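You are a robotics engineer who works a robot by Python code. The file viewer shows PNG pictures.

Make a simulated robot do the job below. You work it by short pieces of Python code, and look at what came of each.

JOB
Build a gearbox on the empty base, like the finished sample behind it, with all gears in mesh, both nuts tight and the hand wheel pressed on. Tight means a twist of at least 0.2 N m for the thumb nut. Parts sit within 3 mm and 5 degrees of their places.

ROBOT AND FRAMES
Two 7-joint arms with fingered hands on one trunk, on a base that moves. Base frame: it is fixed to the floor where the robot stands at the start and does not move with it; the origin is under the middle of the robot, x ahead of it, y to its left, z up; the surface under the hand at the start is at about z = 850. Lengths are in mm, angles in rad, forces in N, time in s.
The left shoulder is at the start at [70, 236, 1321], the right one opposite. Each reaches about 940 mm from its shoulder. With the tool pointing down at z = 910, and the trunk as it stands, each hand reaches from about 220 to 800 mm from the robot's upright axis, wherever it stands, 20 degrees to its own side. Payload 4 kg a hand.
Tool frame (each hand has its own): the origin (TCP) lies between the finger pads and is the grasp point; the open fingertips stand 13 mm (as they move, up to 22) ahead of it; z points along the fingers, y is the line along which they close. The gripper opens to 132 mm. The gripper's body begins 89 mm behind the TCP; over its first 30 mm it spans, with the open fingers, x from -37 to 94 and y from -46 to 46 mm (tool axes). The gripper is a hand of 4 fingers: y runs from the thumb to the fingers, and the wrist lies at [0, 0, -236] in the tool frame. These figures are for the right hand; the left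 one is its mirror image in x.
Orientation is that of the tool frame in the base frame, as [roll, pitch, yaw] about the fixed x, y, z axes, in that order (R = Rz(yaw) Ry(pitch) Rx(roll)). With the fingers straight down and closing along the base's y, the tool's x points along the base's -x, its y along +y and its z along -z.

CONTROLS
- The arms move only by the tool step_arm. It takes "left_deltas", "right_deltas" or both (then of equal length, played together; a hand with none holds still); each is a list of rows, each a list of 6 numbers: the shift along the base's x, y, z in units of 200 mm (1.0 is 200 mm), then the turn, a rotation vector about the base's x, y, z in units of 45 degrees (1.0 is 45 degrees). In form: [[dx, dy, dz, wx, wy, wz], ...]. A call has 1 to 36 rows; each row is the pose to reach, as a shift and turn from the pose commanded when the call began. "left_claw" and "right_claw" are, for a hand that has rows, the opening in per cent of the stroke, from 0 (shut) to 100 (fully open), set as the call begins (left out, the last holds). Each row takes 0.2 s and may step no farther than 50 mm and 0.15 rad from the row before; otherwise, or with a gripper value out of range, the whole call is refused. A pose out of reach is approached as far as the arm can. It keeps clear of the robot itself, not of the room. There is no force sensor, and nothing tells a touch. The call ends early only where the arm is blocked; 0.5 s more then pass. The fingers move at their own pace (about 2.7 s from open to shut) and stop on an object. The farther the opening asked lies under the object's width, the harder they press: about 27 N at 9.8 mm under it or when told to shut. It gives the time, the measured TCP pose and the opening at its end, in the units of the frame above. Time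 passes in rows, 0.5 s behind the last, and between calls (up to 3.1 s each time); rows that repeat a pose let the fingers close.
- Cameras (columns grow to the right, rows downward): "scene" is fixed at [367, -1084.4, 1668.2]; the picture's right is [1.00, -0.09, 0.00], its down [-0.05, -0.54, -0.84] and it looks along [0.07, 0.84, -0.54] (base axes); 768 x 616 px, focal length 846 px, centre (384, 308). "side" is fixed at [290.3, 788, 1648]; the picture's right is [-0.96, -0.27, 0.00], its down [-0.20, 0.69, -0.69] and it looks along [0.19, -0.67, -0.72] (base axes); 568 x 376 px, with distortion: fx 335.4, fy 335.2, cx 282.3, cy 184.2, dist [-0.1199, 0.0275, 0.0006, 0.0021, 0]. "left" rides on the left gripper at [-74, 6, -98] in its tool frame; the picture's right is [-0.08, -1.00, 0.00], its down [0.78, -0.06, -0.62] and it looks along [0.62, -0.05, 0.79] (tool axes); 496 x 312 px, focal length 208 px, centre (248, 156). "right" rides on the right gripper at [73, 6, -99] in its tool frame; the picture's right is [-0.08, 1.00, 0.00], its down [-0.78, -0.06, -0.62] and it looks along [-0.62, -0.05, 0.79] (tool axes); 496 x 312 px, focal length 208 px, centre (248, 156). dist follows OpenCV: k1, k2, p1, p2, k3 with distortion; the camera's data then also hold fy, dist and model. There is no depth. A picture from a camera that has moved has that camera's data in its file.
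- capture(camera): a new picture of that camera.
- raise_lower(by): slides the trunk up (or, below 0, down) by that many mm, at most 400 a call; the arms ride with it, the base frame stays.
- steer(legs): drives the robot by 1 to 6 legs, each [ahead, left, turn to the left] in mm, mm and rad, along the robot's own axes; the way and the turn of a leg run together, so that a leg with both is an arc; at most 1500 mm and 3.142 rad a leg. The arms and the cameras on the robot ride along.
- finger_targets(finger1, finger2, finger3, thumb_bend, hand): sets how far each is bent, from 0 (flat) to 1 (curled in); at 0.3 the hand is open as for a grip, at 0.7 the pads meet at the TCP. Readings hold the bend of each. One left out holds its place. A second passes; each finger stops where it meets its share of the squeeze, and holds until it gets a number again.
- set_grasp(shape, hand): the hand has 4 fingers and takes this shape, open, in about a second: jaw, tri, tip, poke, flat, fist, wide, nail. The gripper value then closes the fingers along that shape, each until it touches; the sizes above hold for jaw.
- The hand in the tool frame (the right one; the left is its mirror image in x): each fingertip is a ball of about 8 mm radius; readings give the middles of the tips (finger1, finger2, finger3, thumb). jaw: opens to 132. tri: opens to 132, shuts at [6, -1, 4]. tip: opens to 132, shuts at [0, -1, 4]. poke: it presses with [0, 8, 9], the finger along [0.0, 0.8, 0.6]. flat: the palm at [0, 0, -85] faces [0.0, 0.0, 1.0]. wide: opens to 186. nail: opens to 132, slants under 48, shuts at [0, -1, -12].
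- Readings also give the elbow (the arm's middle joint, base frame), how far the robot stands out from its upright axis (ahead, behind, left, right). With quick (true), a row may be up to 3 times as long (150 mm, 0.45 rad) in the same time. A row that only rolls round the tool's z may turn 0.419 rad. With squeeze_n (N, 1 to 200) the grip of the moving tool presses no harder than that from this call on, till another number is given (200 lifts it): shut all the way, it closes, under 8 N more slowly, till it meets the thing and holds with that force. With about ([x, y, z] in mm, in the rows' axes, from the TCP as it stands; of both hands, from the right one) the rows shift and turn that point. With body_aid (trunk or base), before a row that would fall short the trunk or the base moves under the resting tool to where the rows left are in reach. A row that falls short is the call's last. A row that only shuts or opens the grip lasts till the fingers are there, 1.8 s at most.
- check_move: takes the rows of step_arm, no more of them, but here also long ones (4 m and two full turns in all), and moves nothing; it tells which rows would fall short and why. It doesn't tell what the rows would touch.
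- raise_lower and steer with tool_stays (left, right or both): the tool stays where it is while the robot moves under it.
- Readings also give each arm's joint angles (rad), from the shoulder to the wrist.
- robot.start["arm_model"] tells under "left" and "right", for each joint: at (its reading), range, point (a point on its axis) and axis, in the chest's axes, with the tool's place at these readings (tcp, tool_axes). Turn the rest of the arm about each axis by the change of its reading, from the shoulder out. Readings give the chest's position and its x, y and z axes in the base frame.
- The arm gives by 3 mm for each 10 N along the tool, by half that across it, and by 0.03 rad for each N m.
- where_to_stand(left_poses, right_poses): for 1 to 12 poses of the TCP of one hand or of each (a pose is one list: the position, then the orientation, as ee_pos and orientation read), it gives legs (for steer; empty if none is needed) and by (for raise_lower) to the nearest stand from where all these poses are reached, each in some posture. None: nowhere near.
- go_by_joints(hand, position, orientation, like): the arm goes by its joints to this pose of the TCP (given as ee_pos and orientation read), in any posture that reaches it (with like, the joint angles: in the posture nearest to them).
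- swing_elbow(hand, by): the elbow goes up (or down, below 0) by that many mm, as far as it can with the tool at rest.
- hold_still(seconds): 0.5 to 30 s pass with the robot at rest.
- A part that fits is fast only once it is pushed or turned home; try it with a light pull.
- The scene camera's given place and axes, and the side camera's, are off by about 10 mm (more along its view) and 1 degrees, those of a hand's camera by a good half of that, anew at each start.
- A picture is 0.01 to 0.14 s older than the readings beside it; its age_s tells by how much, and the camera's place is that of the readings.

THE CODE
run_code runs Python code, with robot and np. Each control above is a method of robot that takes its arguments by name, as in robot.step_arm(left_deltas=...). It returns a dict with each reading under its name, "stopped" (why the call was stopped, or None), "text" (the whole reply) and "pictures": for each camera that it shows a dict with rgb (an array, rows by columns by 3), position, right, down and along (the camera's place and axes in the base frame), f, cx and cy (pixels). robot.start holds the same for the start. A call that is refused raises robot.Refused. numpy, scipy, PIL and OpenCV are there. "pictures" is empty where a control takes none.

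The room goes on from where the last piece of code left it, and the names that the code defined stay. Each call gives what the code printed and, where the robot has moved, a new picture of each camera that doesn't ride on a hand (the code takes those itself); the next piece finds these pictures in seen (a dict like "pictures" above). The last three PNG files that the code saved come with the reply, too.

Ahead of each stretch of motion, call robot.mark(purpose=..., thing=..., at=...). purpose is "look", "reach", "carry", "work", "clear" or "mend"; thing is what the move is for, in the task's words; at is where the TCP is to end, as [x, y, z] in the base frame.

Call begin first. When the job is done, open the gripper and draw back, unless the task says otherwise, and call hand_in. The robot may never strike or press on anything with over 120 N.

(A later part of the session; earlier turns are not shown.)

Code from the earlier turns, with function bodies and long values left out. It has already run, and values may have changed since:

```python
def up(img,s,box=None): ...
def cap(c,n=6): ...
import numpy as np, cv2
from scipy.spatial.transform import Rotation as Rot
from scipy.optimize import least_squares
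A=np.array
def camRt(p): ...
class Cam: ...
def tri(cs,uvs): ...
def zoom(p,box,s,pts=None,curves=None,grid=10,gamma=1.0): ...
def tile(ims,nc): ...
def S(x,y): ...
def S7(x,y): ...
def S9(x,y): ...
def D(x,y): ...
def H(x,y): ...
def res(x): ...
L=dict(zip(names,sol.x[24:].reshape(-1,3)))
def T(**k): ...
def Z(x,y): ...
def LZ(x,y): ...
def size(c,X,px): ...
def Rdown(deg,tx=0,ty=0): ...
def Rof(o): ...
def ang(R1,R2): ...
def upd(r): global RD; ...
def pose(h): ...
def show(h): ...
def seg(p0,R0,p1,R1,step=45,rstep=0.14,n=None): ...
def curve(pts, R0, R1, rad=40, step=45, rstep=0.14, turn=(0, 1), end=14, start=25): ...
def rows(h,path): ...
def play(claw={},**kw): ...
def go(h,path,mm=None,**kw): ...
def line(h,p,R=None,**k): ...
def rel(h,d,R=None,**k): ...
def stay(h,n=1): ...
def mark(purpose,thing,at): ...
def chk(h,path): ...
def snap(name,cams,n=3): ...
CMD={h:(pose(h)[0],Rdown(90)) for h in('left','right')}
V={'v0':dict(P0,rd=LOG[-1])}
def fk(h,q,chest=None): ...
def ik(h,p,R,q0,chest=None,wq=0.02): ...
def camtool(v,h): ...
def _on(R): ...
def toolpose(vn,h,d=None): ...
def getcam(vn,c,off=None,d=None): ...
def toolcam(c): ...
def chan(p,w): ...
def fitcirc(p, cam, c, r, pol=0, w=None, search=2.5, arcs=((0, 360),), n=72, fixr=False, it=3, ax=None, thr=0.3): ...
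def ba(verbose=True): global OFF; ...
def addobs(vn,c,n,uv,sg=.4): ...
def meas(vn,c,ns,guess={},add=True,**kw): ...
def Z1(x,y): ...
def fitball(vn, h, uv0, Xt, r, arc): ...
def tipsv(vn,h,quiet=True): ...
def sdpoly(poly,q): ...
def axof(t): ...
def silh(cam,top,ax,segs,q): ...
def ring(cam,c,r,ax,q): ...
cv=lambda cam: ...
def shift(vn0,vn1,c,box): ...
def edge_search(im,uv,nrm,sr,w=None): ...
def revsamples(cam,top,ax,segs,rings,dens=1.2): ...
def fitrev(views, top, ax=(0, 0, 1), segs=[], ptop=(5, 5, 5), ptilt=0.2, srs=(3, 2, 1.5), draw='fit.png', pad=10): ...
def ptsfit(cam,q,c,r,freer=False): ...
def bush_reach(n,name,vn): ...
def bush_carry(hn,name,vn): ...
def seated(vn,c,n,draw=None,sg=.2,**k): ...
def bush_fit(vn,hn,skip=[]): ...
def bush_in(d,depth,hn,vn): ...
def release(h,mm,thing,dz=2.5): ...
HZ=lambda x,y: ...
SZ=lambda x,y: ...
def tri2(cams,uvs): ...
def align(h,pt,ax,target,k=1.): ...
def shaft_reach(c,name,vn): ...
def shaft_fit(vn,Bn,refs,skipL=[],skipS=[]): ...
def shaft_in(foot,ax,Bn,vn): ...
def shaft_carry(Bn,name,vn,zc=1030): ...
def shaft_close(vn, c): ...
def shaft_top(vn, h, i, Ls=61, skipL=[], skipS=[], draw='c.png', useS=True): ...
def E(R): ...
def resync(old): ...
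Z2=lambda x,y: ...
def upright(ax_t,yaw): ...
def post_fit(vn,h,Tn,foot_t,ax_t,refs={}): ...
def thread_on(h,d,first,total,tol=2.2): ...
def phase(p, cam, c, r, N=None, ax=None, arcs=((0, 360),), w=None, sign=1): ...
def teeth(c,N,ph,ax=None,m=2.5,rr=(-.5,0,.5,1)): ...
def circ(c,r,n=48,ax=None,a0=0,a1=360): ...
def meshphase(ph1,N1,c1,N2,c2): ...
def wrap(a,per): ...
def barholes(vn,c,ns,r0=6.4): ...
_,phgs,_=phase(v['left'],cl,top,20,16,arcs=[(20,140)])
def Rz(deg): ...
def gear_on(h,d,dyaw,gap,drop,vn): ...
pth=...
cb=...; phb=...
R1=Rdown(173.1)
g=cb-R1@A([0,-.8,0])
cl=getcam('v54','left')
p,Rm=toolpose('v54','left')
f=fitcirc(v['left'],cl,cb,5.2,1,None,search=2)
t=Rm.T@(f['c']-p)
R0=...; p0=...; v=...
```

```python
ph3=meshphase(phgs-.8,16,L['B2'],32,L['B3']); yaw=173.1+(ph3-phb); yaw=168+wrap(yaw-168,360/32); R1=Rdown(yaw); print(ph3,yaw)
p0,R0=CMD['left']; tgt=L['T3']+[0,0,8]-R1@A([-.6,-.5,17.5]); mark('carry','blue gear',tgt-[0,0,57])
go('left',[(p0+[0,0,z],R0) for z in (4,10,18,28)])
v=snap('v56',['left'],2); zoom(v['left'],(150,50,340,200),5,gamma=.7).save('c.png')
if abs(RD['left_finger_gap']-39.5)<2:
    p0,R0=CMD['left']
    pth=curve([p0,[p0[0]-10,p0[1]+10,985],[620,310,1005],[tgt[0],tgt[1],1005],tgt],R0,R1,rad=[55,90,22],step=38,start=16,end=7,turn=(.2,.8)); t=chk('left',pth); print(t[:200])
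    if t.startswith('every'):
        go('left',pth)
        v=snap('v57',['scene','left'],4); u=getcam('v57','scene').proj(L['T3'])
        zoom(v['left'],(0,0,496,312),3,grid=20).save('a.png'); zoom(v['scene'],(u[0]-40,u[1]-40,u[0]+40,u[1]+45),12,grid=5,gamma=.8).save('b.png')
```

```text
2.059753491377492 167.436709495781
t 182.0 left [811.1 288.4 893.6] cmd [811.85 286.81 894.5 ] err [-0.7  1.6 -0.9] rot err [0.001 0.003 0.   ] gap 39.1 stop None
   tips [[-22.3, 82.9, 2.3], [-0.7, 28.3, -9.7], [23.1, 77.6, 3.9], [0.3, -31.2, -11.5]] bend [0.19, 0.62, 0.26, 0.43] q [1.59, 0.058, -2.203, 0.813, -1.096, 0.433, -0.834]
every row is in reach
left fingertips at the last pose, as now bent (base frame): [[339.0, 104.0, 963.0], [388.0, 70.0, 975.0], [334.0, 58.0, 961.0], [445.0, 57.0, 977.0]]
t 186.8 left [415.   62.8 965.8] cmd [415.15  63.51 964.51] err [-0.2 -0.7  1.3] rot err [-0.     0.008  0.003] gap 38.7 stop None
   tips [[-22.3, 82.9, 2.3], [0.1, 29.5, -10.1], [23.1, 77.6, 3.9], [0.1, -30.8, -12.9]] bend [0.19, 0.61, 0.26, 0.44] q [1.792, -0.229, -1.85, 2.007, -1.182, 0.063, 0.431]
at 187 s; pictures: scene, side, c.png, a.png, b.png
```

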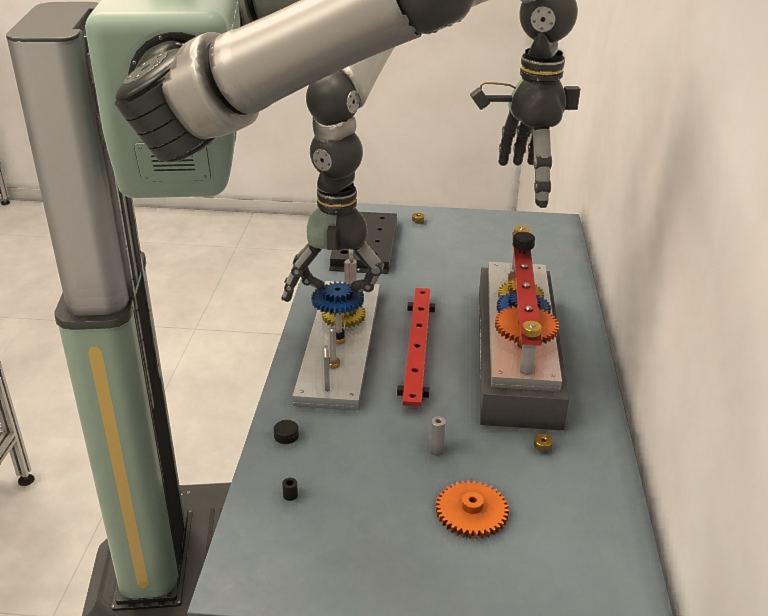

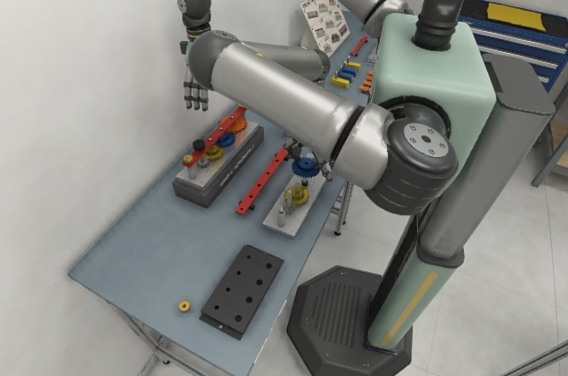

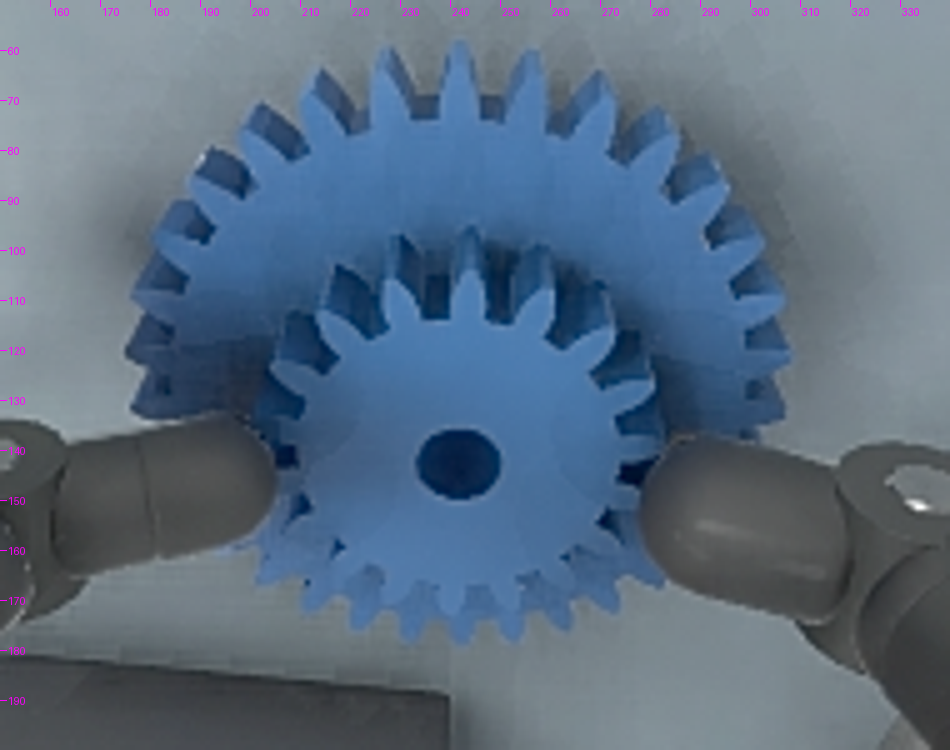

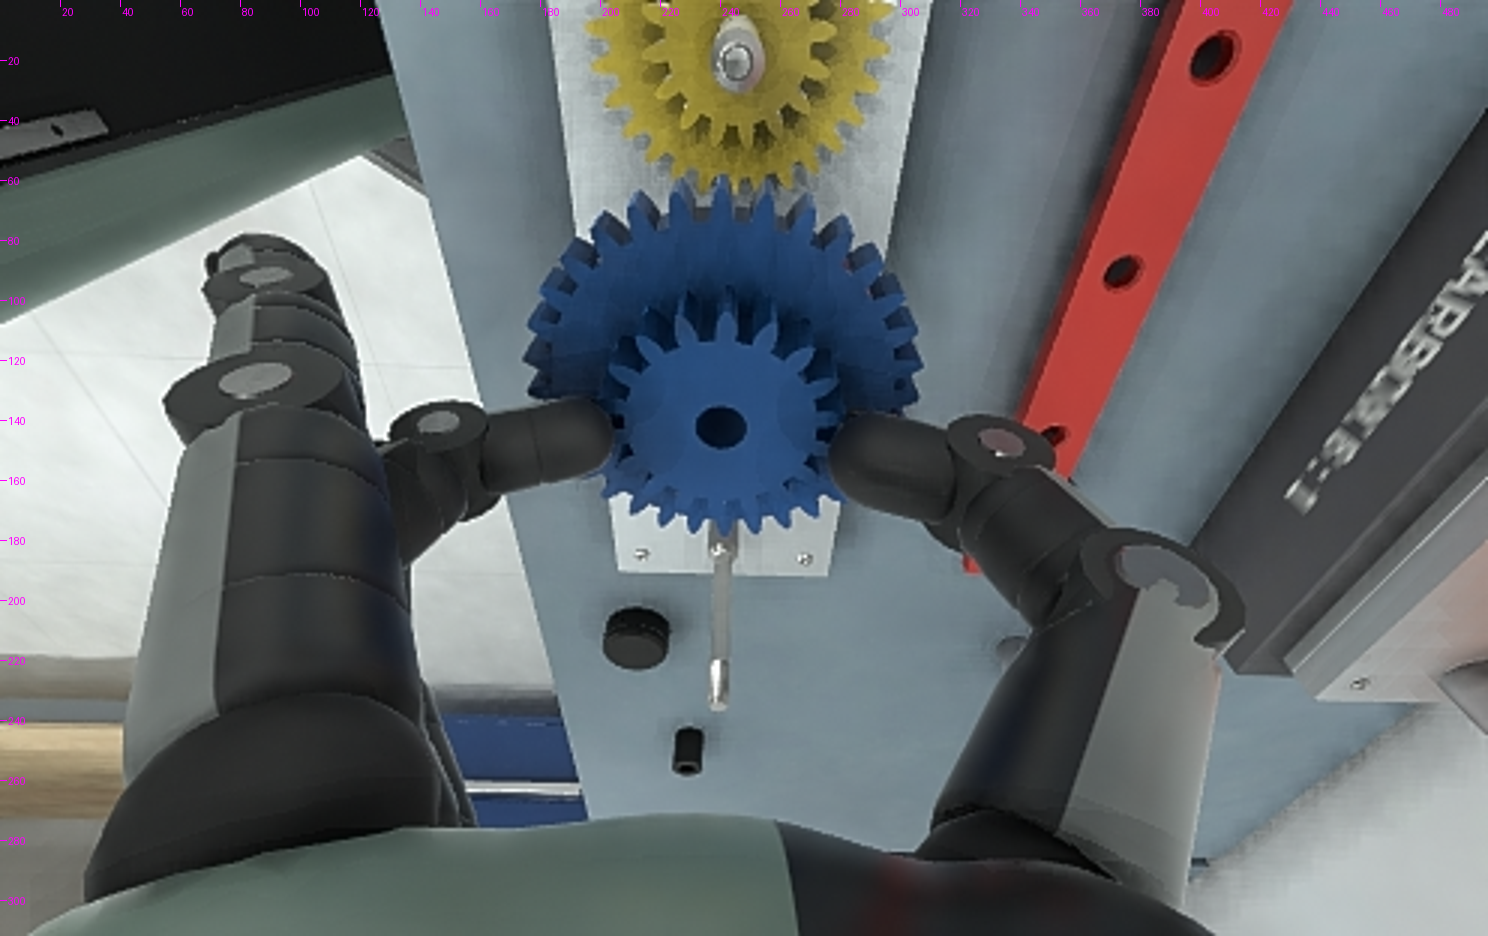

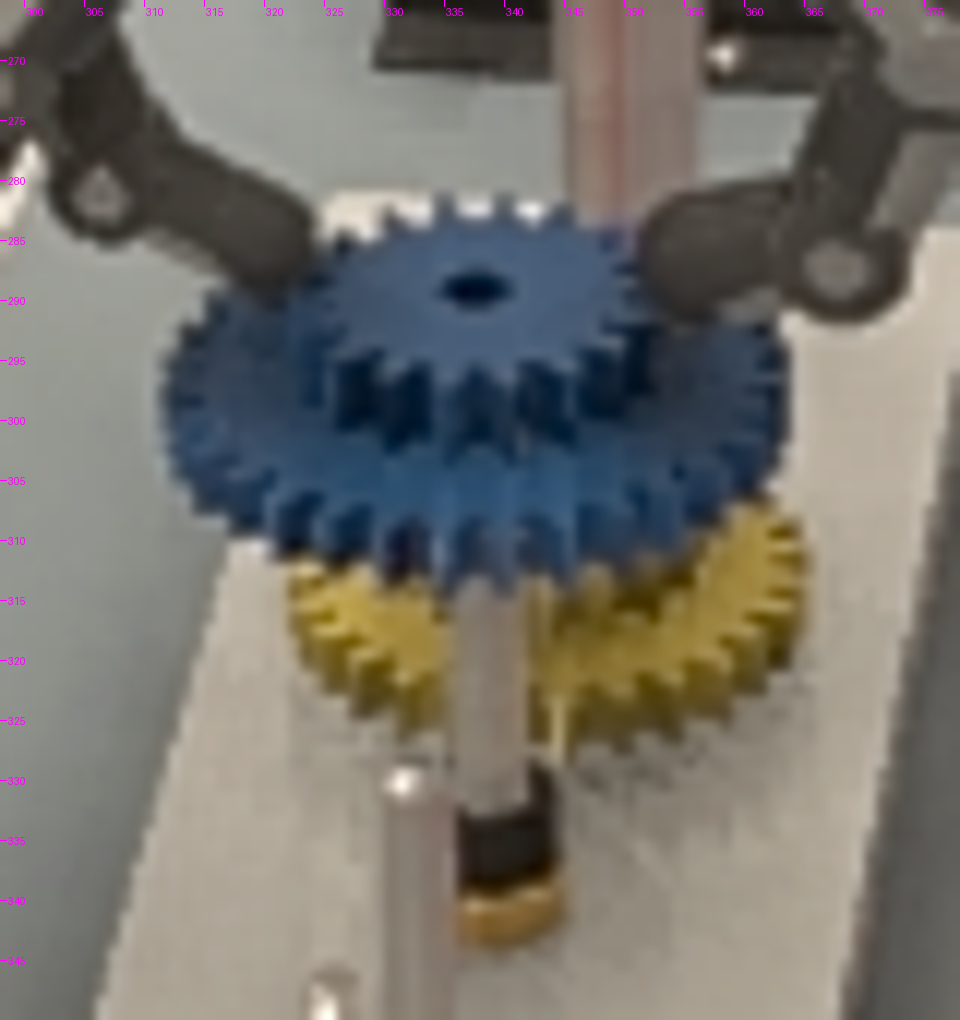

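```python
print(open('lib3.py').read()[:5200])
print(list(L)); print({k:L[k].round(1).tolist() for k in L})
zoom(V['v57']['left'],(0,0,496,312),3,grid=20).save('a.png')
```

```text
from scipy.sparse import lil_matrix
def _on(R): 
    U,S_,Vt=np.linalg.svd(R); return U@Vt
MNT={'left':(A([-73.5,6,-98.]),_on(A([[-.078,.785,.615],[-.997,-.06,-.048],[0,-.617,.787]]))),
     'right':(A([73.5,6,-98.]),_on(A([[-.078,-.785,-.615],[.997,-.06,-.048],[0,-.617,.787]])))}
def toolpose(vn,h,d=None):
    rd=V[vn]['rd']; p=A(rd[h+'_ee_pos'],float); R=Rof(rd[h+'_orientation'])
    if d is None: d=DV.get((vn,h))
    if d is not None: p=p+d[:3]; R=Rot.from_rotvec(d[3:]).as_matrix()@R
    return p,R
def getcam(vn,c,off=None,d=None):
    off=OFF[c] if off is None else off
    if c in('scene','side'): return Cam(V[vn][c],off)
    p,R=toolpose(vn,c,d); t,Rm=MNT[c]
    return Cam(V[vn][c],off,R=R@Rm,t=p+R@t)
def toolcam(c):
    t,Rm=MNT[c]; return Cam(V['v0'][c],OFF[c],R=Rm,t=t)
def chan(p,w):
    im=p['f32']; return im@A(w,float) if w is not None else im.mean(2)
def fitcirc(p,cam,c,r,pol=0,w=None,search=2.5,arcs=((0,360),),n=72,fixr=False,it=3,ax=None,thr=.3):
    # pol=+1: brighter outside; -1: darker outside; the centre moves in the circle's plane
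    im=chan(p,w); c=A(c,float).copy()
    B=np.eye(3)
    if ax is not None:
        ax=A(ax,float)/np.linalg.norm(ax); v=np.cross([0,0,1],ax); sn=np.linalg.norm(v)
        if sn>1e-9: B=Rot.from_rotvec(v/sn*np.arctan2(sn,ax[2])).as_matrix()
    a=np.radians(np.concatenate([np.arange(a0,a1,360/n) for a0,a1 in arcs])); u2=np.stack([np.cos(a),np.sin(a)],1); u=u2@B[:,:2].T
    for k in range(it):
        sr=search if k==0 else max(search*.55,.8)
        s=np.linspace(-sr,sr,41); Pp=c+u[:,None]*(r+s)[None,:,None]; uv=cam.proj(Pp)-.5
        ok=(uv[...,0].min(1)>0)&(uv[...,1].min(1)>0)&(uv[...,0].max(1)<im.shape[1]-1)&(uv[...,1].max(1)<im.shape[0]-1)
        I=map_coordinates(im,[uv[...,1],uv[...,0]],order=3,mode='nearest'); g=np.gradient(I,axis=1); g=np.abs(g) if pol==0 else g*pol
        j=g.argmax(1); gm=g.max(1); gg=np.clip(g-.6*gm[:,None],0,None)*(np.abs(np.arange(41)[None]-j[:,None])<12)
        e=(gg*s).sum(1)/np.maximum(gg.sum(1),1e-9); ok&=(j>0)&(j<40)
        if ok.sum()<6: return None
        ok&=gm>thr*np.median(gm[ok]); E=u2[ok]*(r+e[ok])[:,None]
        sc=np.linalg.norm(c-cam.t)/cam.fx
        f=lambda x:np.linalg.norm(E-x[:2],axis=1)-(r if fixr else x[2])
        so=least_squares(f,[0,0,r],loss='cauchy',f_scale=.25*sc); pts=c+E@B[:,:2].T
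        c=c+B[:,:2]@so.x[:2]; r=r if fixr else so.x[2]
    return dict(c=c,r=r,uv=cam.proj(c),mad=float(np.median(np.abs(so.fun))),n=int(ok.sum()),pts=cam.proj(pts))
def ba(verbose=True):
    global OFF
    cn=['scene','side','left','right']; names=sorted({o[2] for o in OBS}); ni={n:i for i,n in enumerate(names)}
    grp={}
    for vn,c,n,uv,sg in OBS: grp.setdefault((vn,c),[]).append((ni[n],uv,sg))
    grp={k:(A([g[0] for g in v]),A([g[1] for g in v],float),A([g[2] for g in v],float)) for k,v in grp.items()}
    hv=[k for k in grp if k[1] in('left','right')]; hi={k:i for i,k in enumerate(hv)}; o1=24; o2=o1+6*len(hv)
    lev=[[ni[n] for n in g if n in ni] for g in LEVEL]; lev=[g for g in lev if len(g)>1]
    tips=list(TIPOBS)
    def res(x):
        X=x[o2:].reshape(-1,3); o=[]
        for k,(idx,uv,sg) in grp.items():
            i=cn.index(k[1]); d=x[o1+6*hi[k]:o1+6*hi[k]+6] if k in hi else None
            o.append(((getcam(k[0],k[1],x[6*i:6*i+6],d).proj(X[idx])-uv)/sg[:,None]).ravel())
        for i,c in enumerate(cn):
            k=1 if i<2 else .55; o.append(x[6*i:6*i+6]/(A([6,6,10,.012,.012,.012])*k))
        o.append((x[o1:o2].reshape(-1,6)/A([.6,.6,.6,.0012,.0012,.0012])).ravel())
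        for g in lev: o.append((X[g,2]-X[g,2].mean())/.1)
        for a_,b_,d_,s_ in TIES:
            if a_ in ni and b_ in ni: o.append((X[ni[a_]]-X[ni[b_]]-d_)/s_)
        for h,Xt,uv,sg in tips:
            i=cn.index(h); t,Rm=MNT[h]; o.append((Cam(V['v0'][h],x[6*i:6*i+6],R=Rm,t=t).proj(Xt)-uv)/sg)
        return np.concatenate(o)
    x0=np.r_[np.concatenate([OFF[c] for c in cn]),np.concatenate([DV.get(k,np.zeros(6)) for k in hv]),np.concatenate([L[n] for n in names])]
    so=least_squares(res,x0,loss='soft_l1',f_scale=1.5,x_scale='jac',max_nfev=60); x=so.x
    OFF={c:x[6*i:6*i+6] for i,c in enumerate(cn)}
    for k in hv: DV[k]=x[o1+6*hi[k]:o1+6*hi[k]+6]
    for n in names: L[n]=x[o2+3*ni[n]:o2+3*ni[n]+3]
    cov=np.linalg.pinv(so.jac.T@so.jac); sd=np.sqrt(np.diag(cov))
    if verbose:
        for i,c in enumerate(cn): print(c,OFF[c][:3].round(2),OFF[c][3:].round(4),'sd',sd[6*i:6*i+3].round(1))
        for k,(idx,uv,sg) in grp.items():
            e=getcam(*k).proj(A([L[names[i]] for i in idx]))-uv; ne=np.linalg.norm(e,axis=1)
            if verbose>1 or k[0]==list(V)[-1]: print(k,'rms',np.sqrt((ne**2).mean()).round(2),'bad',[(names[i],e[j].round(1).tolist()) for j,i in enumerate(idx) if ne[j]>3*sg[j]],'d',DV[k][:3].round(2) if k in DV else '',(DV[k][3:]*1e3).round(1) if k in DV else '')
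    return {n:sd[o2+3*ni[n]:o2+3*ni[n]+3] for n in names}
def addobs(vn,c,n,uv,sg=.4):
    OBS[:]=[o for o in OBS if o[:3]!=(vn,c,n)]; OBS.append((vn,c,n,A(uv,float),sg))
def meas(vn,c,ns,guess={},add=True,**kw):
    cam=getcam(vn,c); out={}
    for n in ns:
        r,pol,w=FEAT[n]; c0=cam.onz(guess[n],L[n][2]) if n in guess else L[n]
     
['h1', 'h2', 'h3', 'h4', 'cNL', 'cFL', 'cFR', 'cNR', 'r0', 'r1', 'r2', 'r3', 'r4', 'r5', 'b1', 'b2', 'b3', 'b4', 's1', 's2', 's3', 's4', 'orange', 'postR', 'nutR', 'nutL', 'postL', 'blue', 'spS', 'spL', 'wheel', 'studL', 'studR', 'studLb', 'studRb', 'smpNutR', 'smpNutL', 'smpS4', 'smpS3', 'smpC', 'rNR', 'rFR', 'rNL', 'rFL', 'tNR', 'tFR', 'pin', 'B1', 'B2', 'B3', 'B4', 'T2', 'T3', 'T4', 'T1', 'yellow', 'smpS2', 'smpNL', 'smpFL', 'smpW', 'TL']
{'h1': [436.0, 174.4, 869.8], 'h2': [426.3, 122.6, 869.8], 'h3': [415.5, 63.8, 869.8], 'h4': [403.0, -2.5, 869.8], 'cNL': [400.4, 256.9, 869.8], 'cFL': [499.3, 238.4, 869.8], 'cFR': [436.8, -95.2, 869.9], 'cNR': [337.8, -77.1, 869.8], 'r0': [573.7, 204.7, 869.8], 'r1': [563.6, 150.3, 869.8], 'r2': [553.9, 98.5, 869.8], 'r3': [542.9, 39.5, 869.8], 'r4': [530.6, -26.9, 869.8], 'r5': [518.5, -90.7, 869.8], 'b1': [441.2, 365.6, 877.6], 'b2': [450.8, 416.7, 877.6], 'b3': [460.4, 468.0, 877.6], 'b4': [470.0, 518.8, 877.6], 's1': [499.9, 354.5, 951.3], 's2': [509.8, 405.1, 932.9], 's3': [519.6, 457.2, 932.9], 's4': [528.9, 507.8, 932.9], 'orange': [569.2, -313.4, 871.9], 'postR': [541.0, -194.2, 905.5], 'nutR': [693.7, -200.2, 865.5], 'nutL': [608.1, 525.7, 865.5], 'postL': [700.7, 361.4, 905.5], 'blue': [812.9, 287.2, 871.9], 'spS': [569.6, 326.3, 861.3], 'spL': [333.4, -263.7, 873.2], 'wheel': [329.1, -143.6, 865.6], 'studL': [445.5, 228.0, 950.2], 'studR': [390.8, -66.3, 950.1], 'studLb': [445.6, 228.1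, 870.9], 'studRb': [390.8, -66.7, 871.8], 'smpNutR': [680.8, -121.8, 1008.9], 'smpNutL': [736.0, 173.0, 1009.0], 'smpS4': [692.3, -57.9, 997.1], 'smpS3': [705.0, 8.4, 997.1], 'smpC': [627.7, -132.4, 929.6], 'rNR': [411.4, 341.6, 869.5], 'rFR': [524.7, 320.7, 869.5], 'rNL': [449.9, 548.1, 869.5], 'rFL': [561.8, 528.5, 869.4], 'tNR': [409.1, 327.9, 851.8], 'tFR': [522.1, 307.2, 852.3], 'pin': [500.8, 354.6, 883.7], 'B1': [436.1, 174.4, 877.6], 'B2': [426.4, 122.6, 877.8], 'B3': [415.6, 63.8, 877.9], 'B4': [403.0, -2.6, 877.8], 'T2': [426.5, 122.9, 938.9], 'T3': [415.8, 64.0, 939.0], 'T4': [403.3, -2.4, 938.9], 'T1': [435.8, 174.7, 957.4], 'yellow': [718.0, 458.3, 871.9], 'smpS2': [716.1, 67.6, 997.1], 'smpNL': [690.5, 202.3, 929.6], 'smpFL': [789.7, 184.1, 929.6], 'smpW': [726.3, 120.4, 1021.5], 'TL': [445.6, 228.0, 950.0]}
at 187 s; pictures: a.png
```

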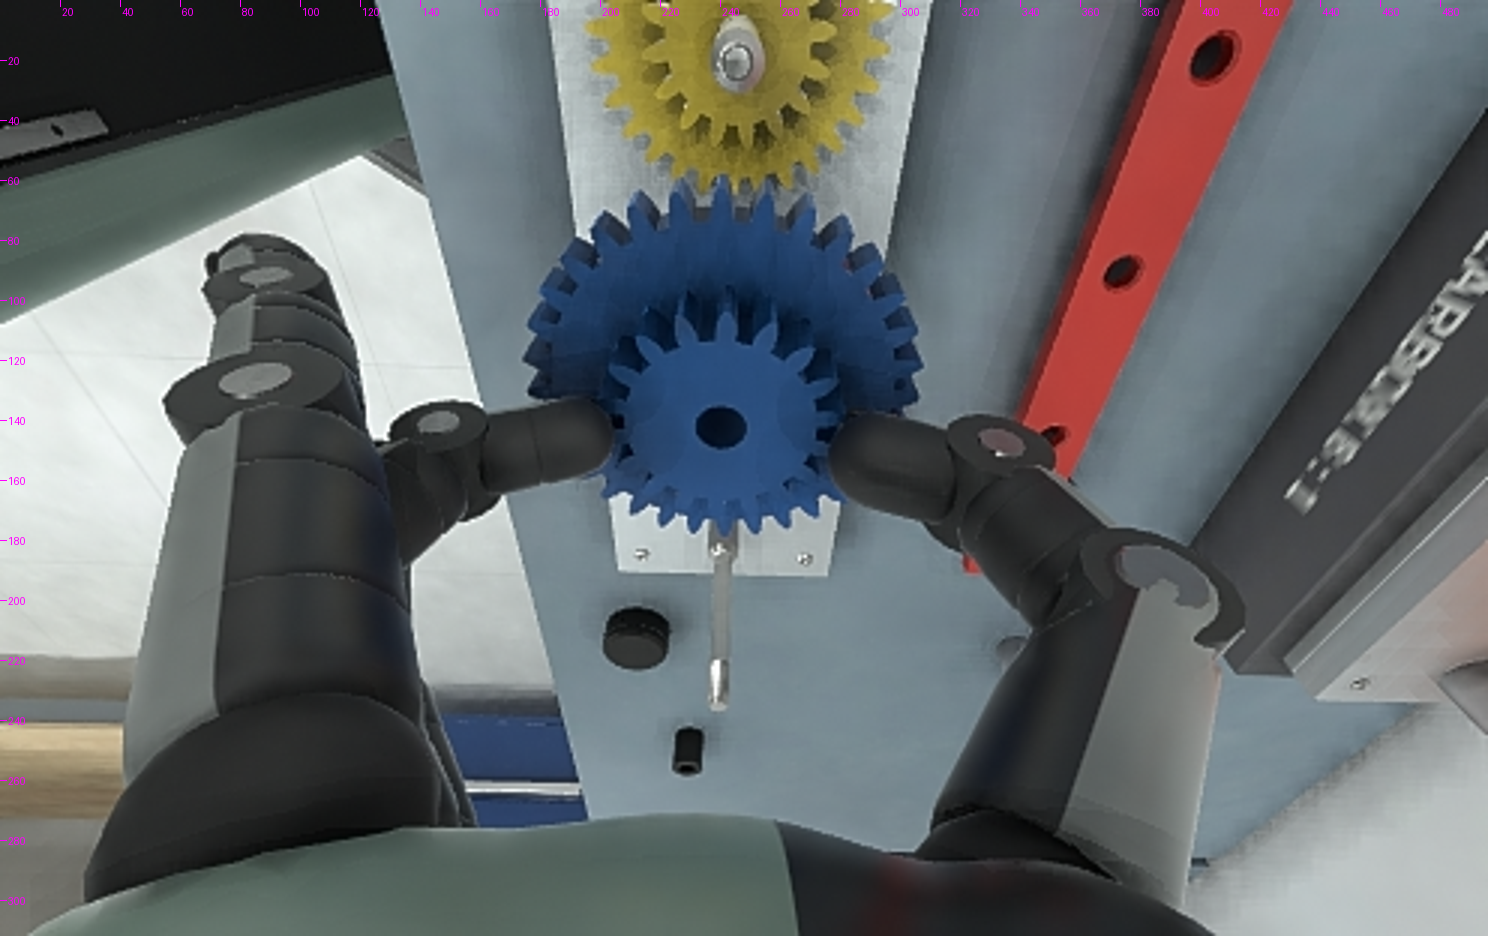

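```python
for n,uv in dict(cNR=H(618,571),cFR=H(828,576),studR=H(718,705),T2=H(734,62)).items(): addobs('v57','left',n,uv,.5)
barholes('v57','left',['r2','r3'])
sd=ba()
```

```text
r2 [405.2  19.7] 6.5 0.11 [ 0.16 -1.74  0.  ]
r3 [374.6  91.3] 6.5 0.09 [ 0.08 -1.9   0.  ]
scene [ 4.3  -1.34 -6.09] [-0.001  0.013 -0.004] sd [2.1 1.5 2.1]
side [-2.79 -1.95  9.71] [-0.006  0.01   0.005] sd [2.3 2.7 1.7]
left [ 4.11  7.18 -6.46] [-0.004 -0.     0.009] sd [0.4 0.4 0.6]
right [2.83 5.87 7.68] [-0.003  0.006  0.002] sd [0.5 0.5 0.6]
('v57', 'left') rms 0.2 bad [] d [ 0.5   1.24 -0.82] [0.3 0.3 0.2]
at 187 s; pictures: none, as the robot has not moved
```

```python
vn='v57'; v=V[vn]; cl=getcam(vn,'left'); cs=getcam(vn,'scene'); p,Rm=toolpose(vn,'left'); print(p,CMD['left'][0])
t0=p+Rm@A([-.6,.5,-5])
top,ax=fitrev([dict(p=v['left'],cam=cl,rings=[(0,5.25)]),dict(p=v['scene'],cam=cs,rings=[(0,5.1)],k=.6)],t0,ptop=(2,2,2),ptilt=1e-3,draw='c.png')
print('top in tool',Rm.T@(top-p),'foot-T3',top-[0,0,22]-L['T3'])
print('yellow small',phase(v['left'],cl,L['B2']+[0,0,22],20,16))
print('yellow big',phase(v['left'],cl,L['B2']+[0,0,10],35,None))
print('blue big',phase(v['left'],cl,top-[0,0,12],40,32,arcs=((30,130),)),phase(v['left'],cl,top-[0,0,12],40,32,arcs=((230,290),)),phase(v['scene'],cs,top-[0,0,12],40,32,arcs=((200,320),)))
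print('blue small',phase(v['left'],cl,top,22.5,18,arcs=((20,140),(200,320))))
u=cs.proj(top)
zoom(v['left'],(160,0,330,190),6.5,gamma=.7,curves=[cl.proj(circ(top,25,200)),cl.proj(circ(top-[0,0,12],42.5,200))]).save('a.png'); zoom(v['scene'],(u[0]-50,u[1]-35,u[0]+50,u[1]+45),11,gamma=.7,curves=[cs.proj(circ(top,25,100)),cs.proj(circ(top-[0,0,12],42.5,200)),cs.proj(circ(top-[0,0,22],42.5,200))]).save('b.png')
```

```text
[415.5    64.039 964.978] [415.151  63.511 964.512]
fit top [414.9   64.55 968.92] tilt [-0. -0.] sd [0.094 0.19  0.266 0.001 0.001] mad 0.18
top in tool [-0.363  0.73  -3.933] foot-T3 [-0.872  0.562  7.904]
yellow small (16, np.float64(20.65095405334973), np.float64(43.75240870583237))
teeth [(29, np.float64(8.3)), (30, np.float64(7.0)), (26, np.float64(4.9))]
yellow big (29, np.float64(11.776569436681678), np.float64(8.25923425142807))
blue big (32, np.float64(3.827449647101005), np.float64(5.263507431833516)) (32, np.float64(7.774149978441624), np.float64(75.12390305016866)) (32, np.float64(2.2923814534853073), np.float64(19.30698370211646))
blue small (18, np.float64(17.827060796662394), np.float64(26.559295390392823))
at 187 s; pictures: c.png, a.png, b.png
```

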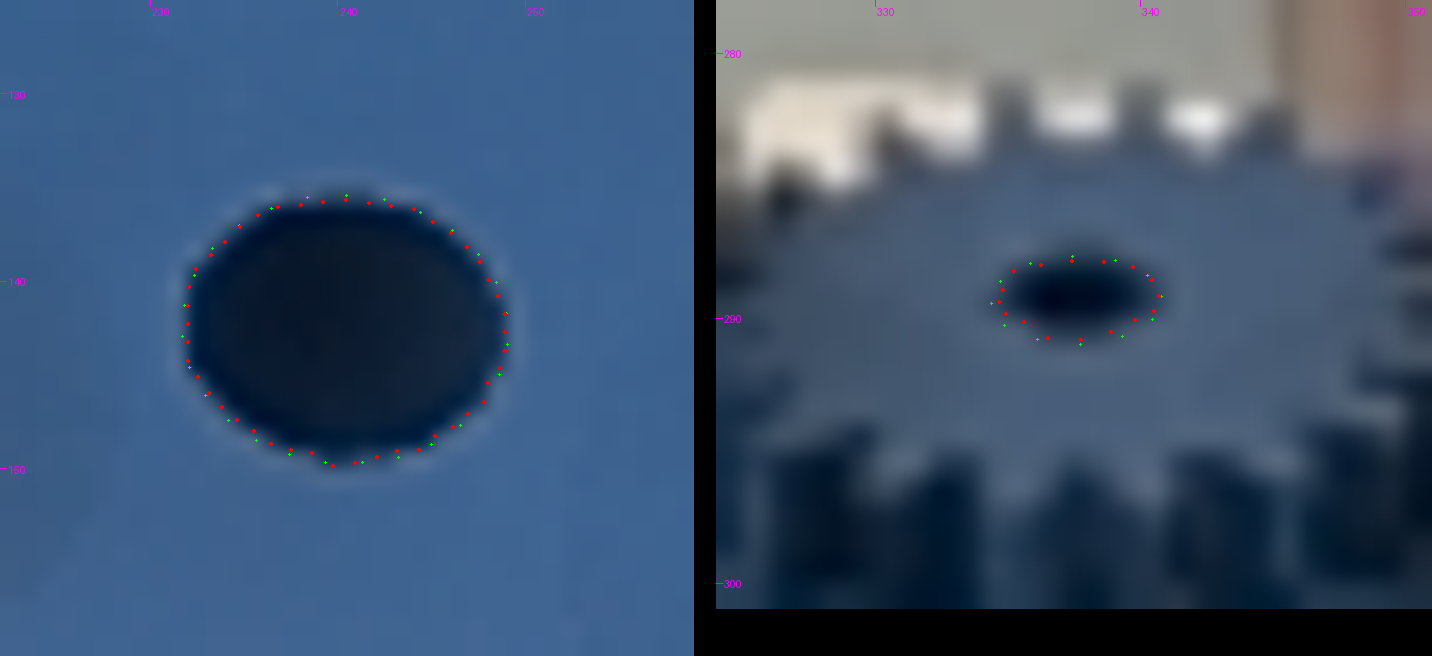

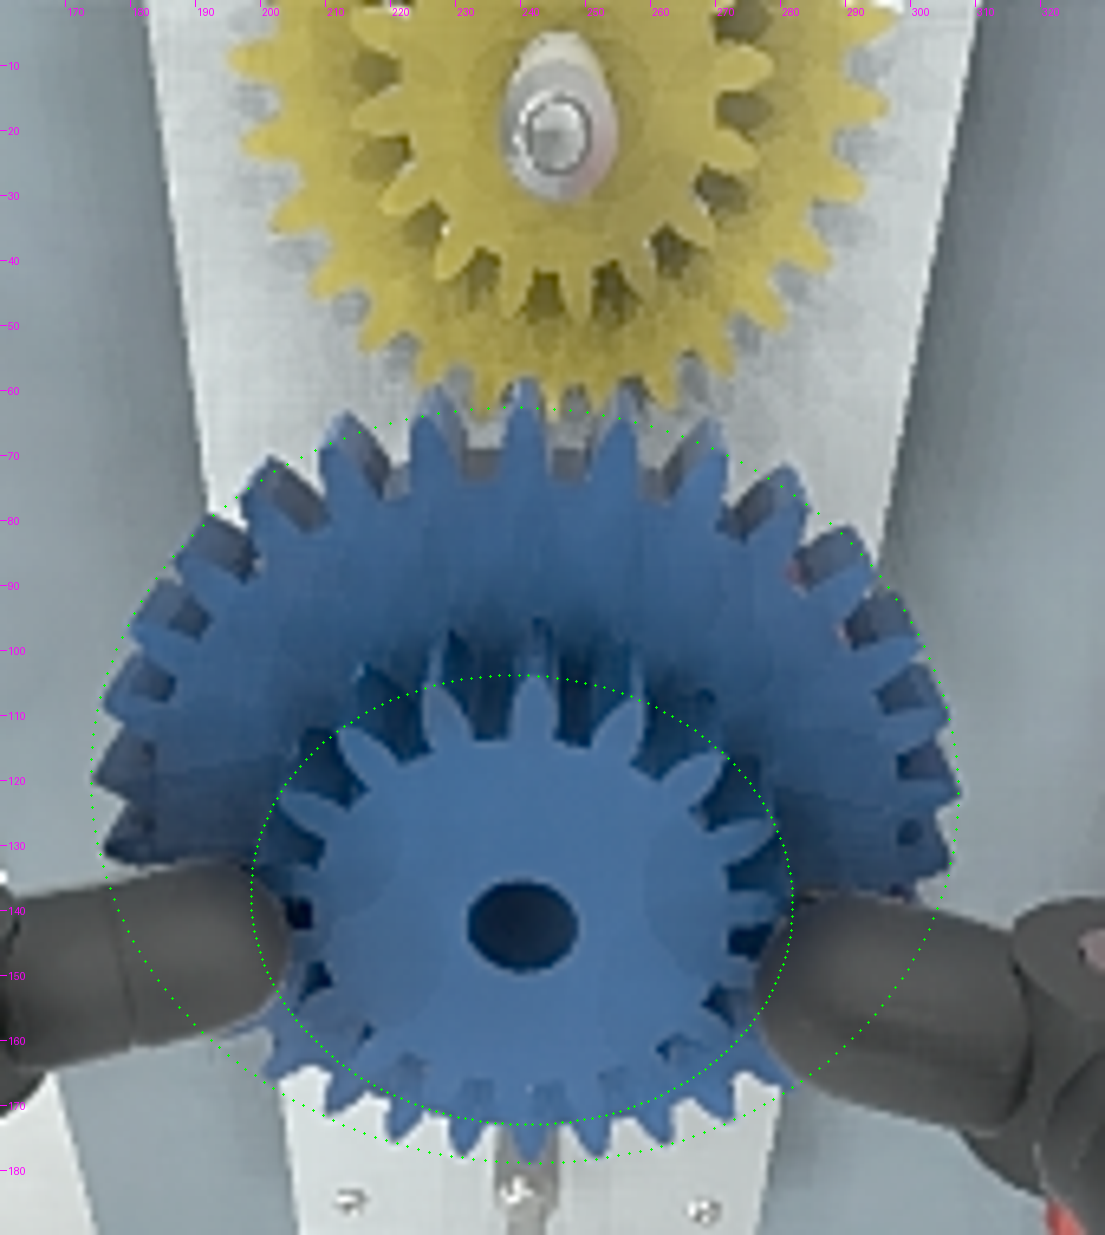

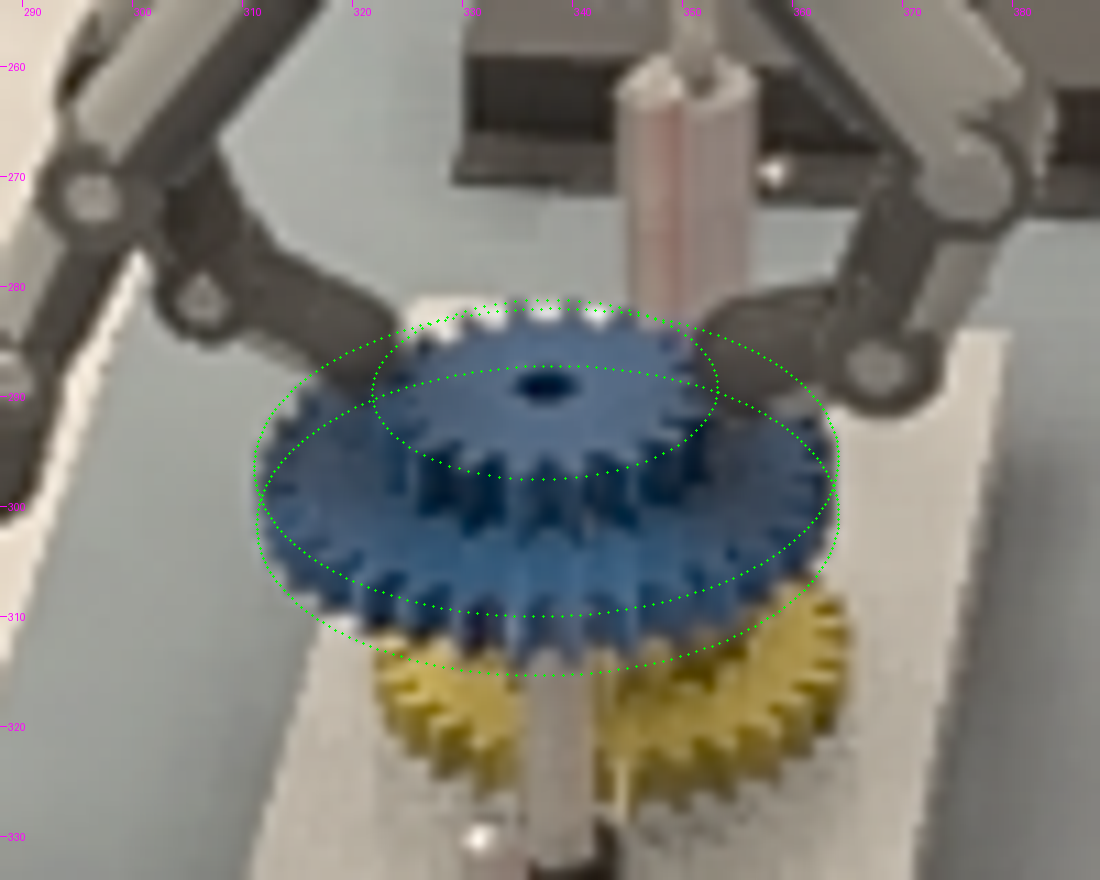

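```python
Z=lambda x,y:A([160+x/6.5,y/6.5])
sm=[Z(*q) for q in [(535,676),(636,698),(716,752),(772,822),(437,681),(345,725),(288,797)]]
bg=[Z(*q) for q in [(530,1160),(598,1156),(667,1143),(728,1117),(462,1155),(395,1140),(333,1113),(268,1078),(94,775),(104,706),(132,633),(957,795),(946,716),(920,646)]]
def f(x):
    a=axof(x[3:5]); 
    return np.r_[ring(cl,x[:3],25,a,A(sm))/.4,ring(cl,x[:3]-a*12,42.5,a,A(bg))/.4,(cl.proj(x[:3])-cl.proj(top))/.1,(cs.proj(x[:3])-cs.proj(top))/.15,x[3:5]/.05]
so=least_squares(f,np.r_[top,0,0],x_scale=[1,1,1,.03,.03]); print(so.x,so.fun.round(1)); a=axof(so.x[3:5]); print('foot',so.x[:3]-a*22-L['T3'])
print(meshphase(20.65,16,L['B2'],32,L['B3']))
```

```text
[414.857  64.301 968.492  -0.007  -0.005] [ 0.6  0.9 -0.8 -0.1  2.   0.8 -2.8 -0.1 -0.2  0.1 -1.5  0.2  0.2 -1.1 -0.6  0.2 -0.8 -1.7 -0.5 -1.  -1.1  0.2 -0.6 -0.1  2.1 -0.1 -0.1]
foot [-0.753  0.414  7.48 ]
2.1423897749959195
at 187 s; pictures: none, as the robot has not moved
```

```python
mark('carry','blue gear',[415.9,63.1,907])
ok=gear_on('left',[0.75,-0.45],0.0,7.7,49,'v58'); print(ok)
```

```text
t 188.3 left [414.2  64.1 948.4] cmd [415.9   63.06 947.81] err [-1.7  1.   0.6] rot err [-0.     0.008  0.003] gap 38.7 stop None
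   tips [[-22.3, 82.9, 2.3], [0.1, 29.5, -10.1], [23.1, 77.6, 3.9], [0.1, -30.8, -12.9]] bend [0.19, 0.61, 0.26, 0.44] q [1.78, -0.243, -1.894, 1.99, -1.147, 0.042, 0.422]
t 190.2 left [414.6  61.  911.6] cmd [415.9   63.06 906.31] err [-1.3 -2.1  5.3] rot err [-0.003  0.002  0.005] gap 40.7 stop None
   tips [[-22.3, 82.9, 2.3], [0.2, 30.5, -10.1], [23.1, 77.6, 3.9], [-0.1, -28.6, -12.6]] bend [0.19, 0.61, 0.26, 0.44] q [1.709, -0.274, -1.974, 1.936, -1.11, -0.03, 0.389]
True
at 190 s; pictures: scene, side, a.png, b.png
```

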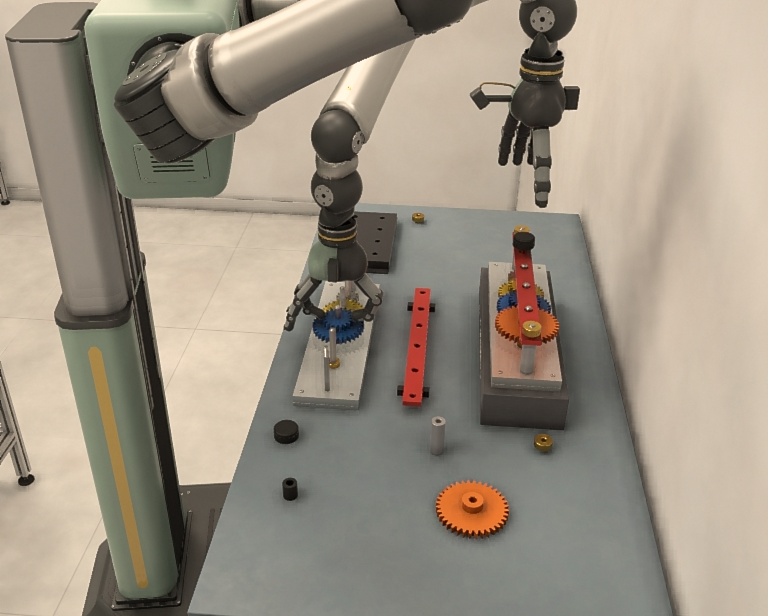

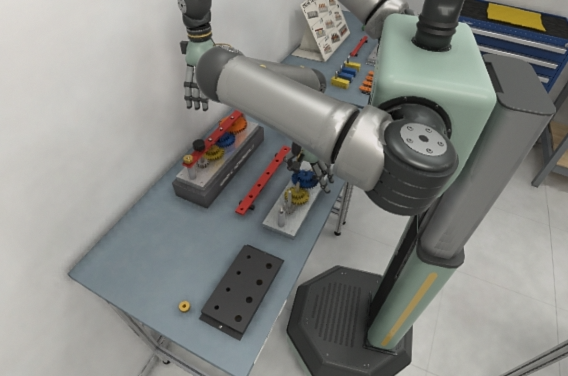

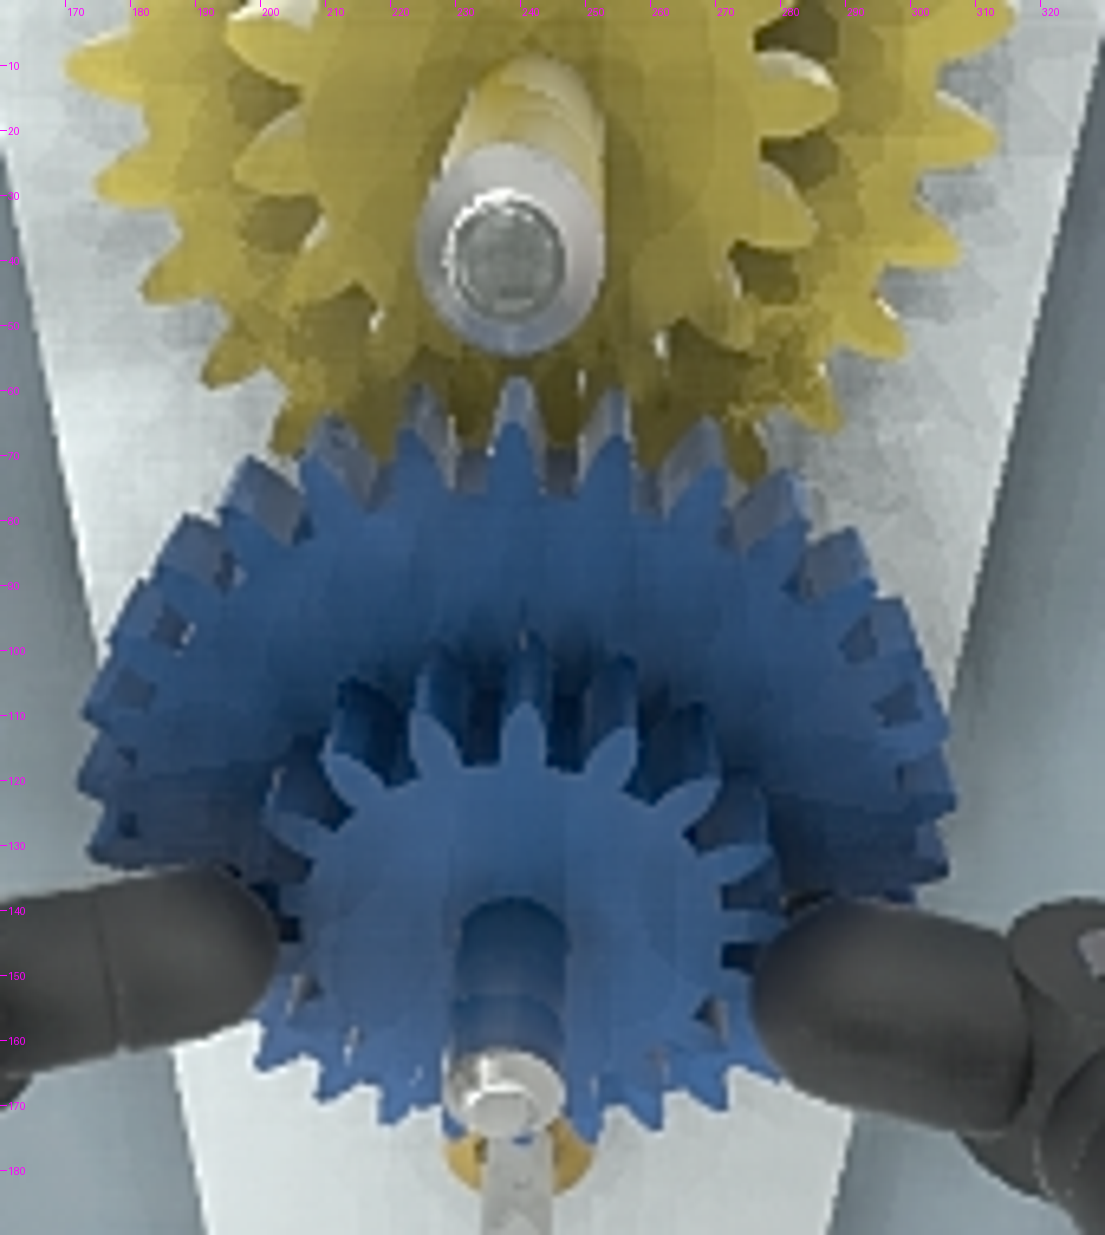

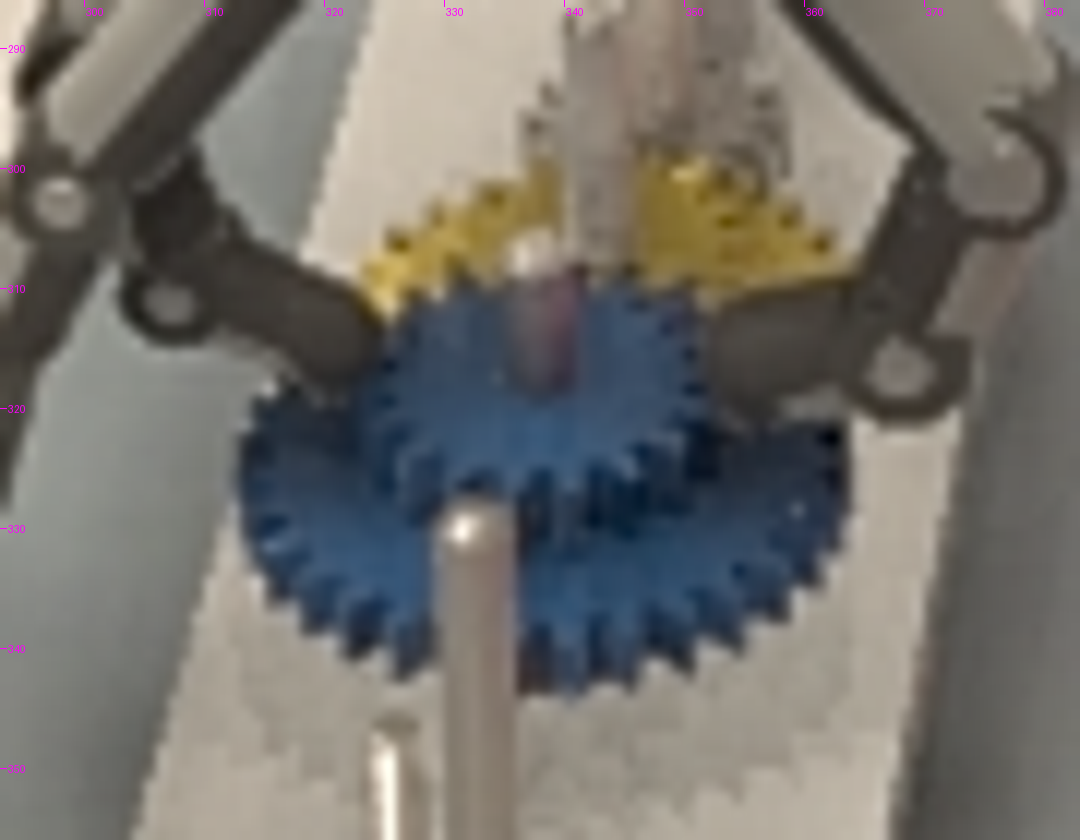

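```python
vn='v58'; v=V[vn]; zoom(v['left'],(0,0,496,312),3,grid=20).save('a.png')
cl=getcam(vn,'left'); cs=getcam(vn,'scene'); p,Rm=toolpose(vn,'left')
print(cl.proj(L['T2']),Z(508,258),cl.proj(L['T3']),Z(505,1105))
sm=[Z(*q) for q in [(524,704),(630,726),(712,779),(768,850),(420,709),(328,755),(266,826)]]
bg=[Z(*q) for q in [(514,422),(613,434),(413,432),(590,1144),(657,1130),(724,1108),(385,1124),(320,1100),(258,1066),(78,778),(84,715),(957,803),(946,727)]]
c_l=Z(512,947); c_s=A([296+542/12,286+372/12])
u=cs.proj(pose('left')[0]); print(u); c_s=A([round(u[0]-45)+542/12,round(u[1]-35)+372/12])
def f(x):
    a=axof(x[3:5]); 
    return np.r_[ring(cl,x[:3],25,a,A(sm))/.4,ring(cl,x[:3]-a*12,42.5,a,A(bg))/.4,(cl.proj(x[:3])-c_l)/.5,(cs.proj(x[:3])-c_s)/.5,x[3:5]/.2]
so=least_squares(f,np.r_[L['B3']+[0,0,36],0,0],x_scale=[1,1,1,.03,.03]); print(so.x,so.fun.round(1))
top=so.x[:3]; a=axof(so.x[3:5])
zoom(v['left'],(190,0,290,100),11,gamma=.6,curves=[cl.proj(circ(L['B2']+[0,0,22],22.5,300)),cl.proj(circ(top-a*22,42.5,400,a)),cl.proj(circ(top-a*12,42.5,400,a))]).save('b.png')
```

```text
[245.076  27.594] [238.154  39.692] [241.949 164.824] [237.692 170.   ]
[338.187 320.514]
[413.077  60.912 916.757  -0.029  -0.084] [ 0.1  0.6 -0.9 -0.5  1.6 -0.3 -1.6  0.5  0.3 -0.5  0.6 -0.3 -0.4 -0.2 -0.3 -0.6  0.2 -0.1  0.  -1.   0.6 -1.6 -1.9  1.9 -0.1 -0.4]
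at 190 s; pictures: a.png, b.png
```

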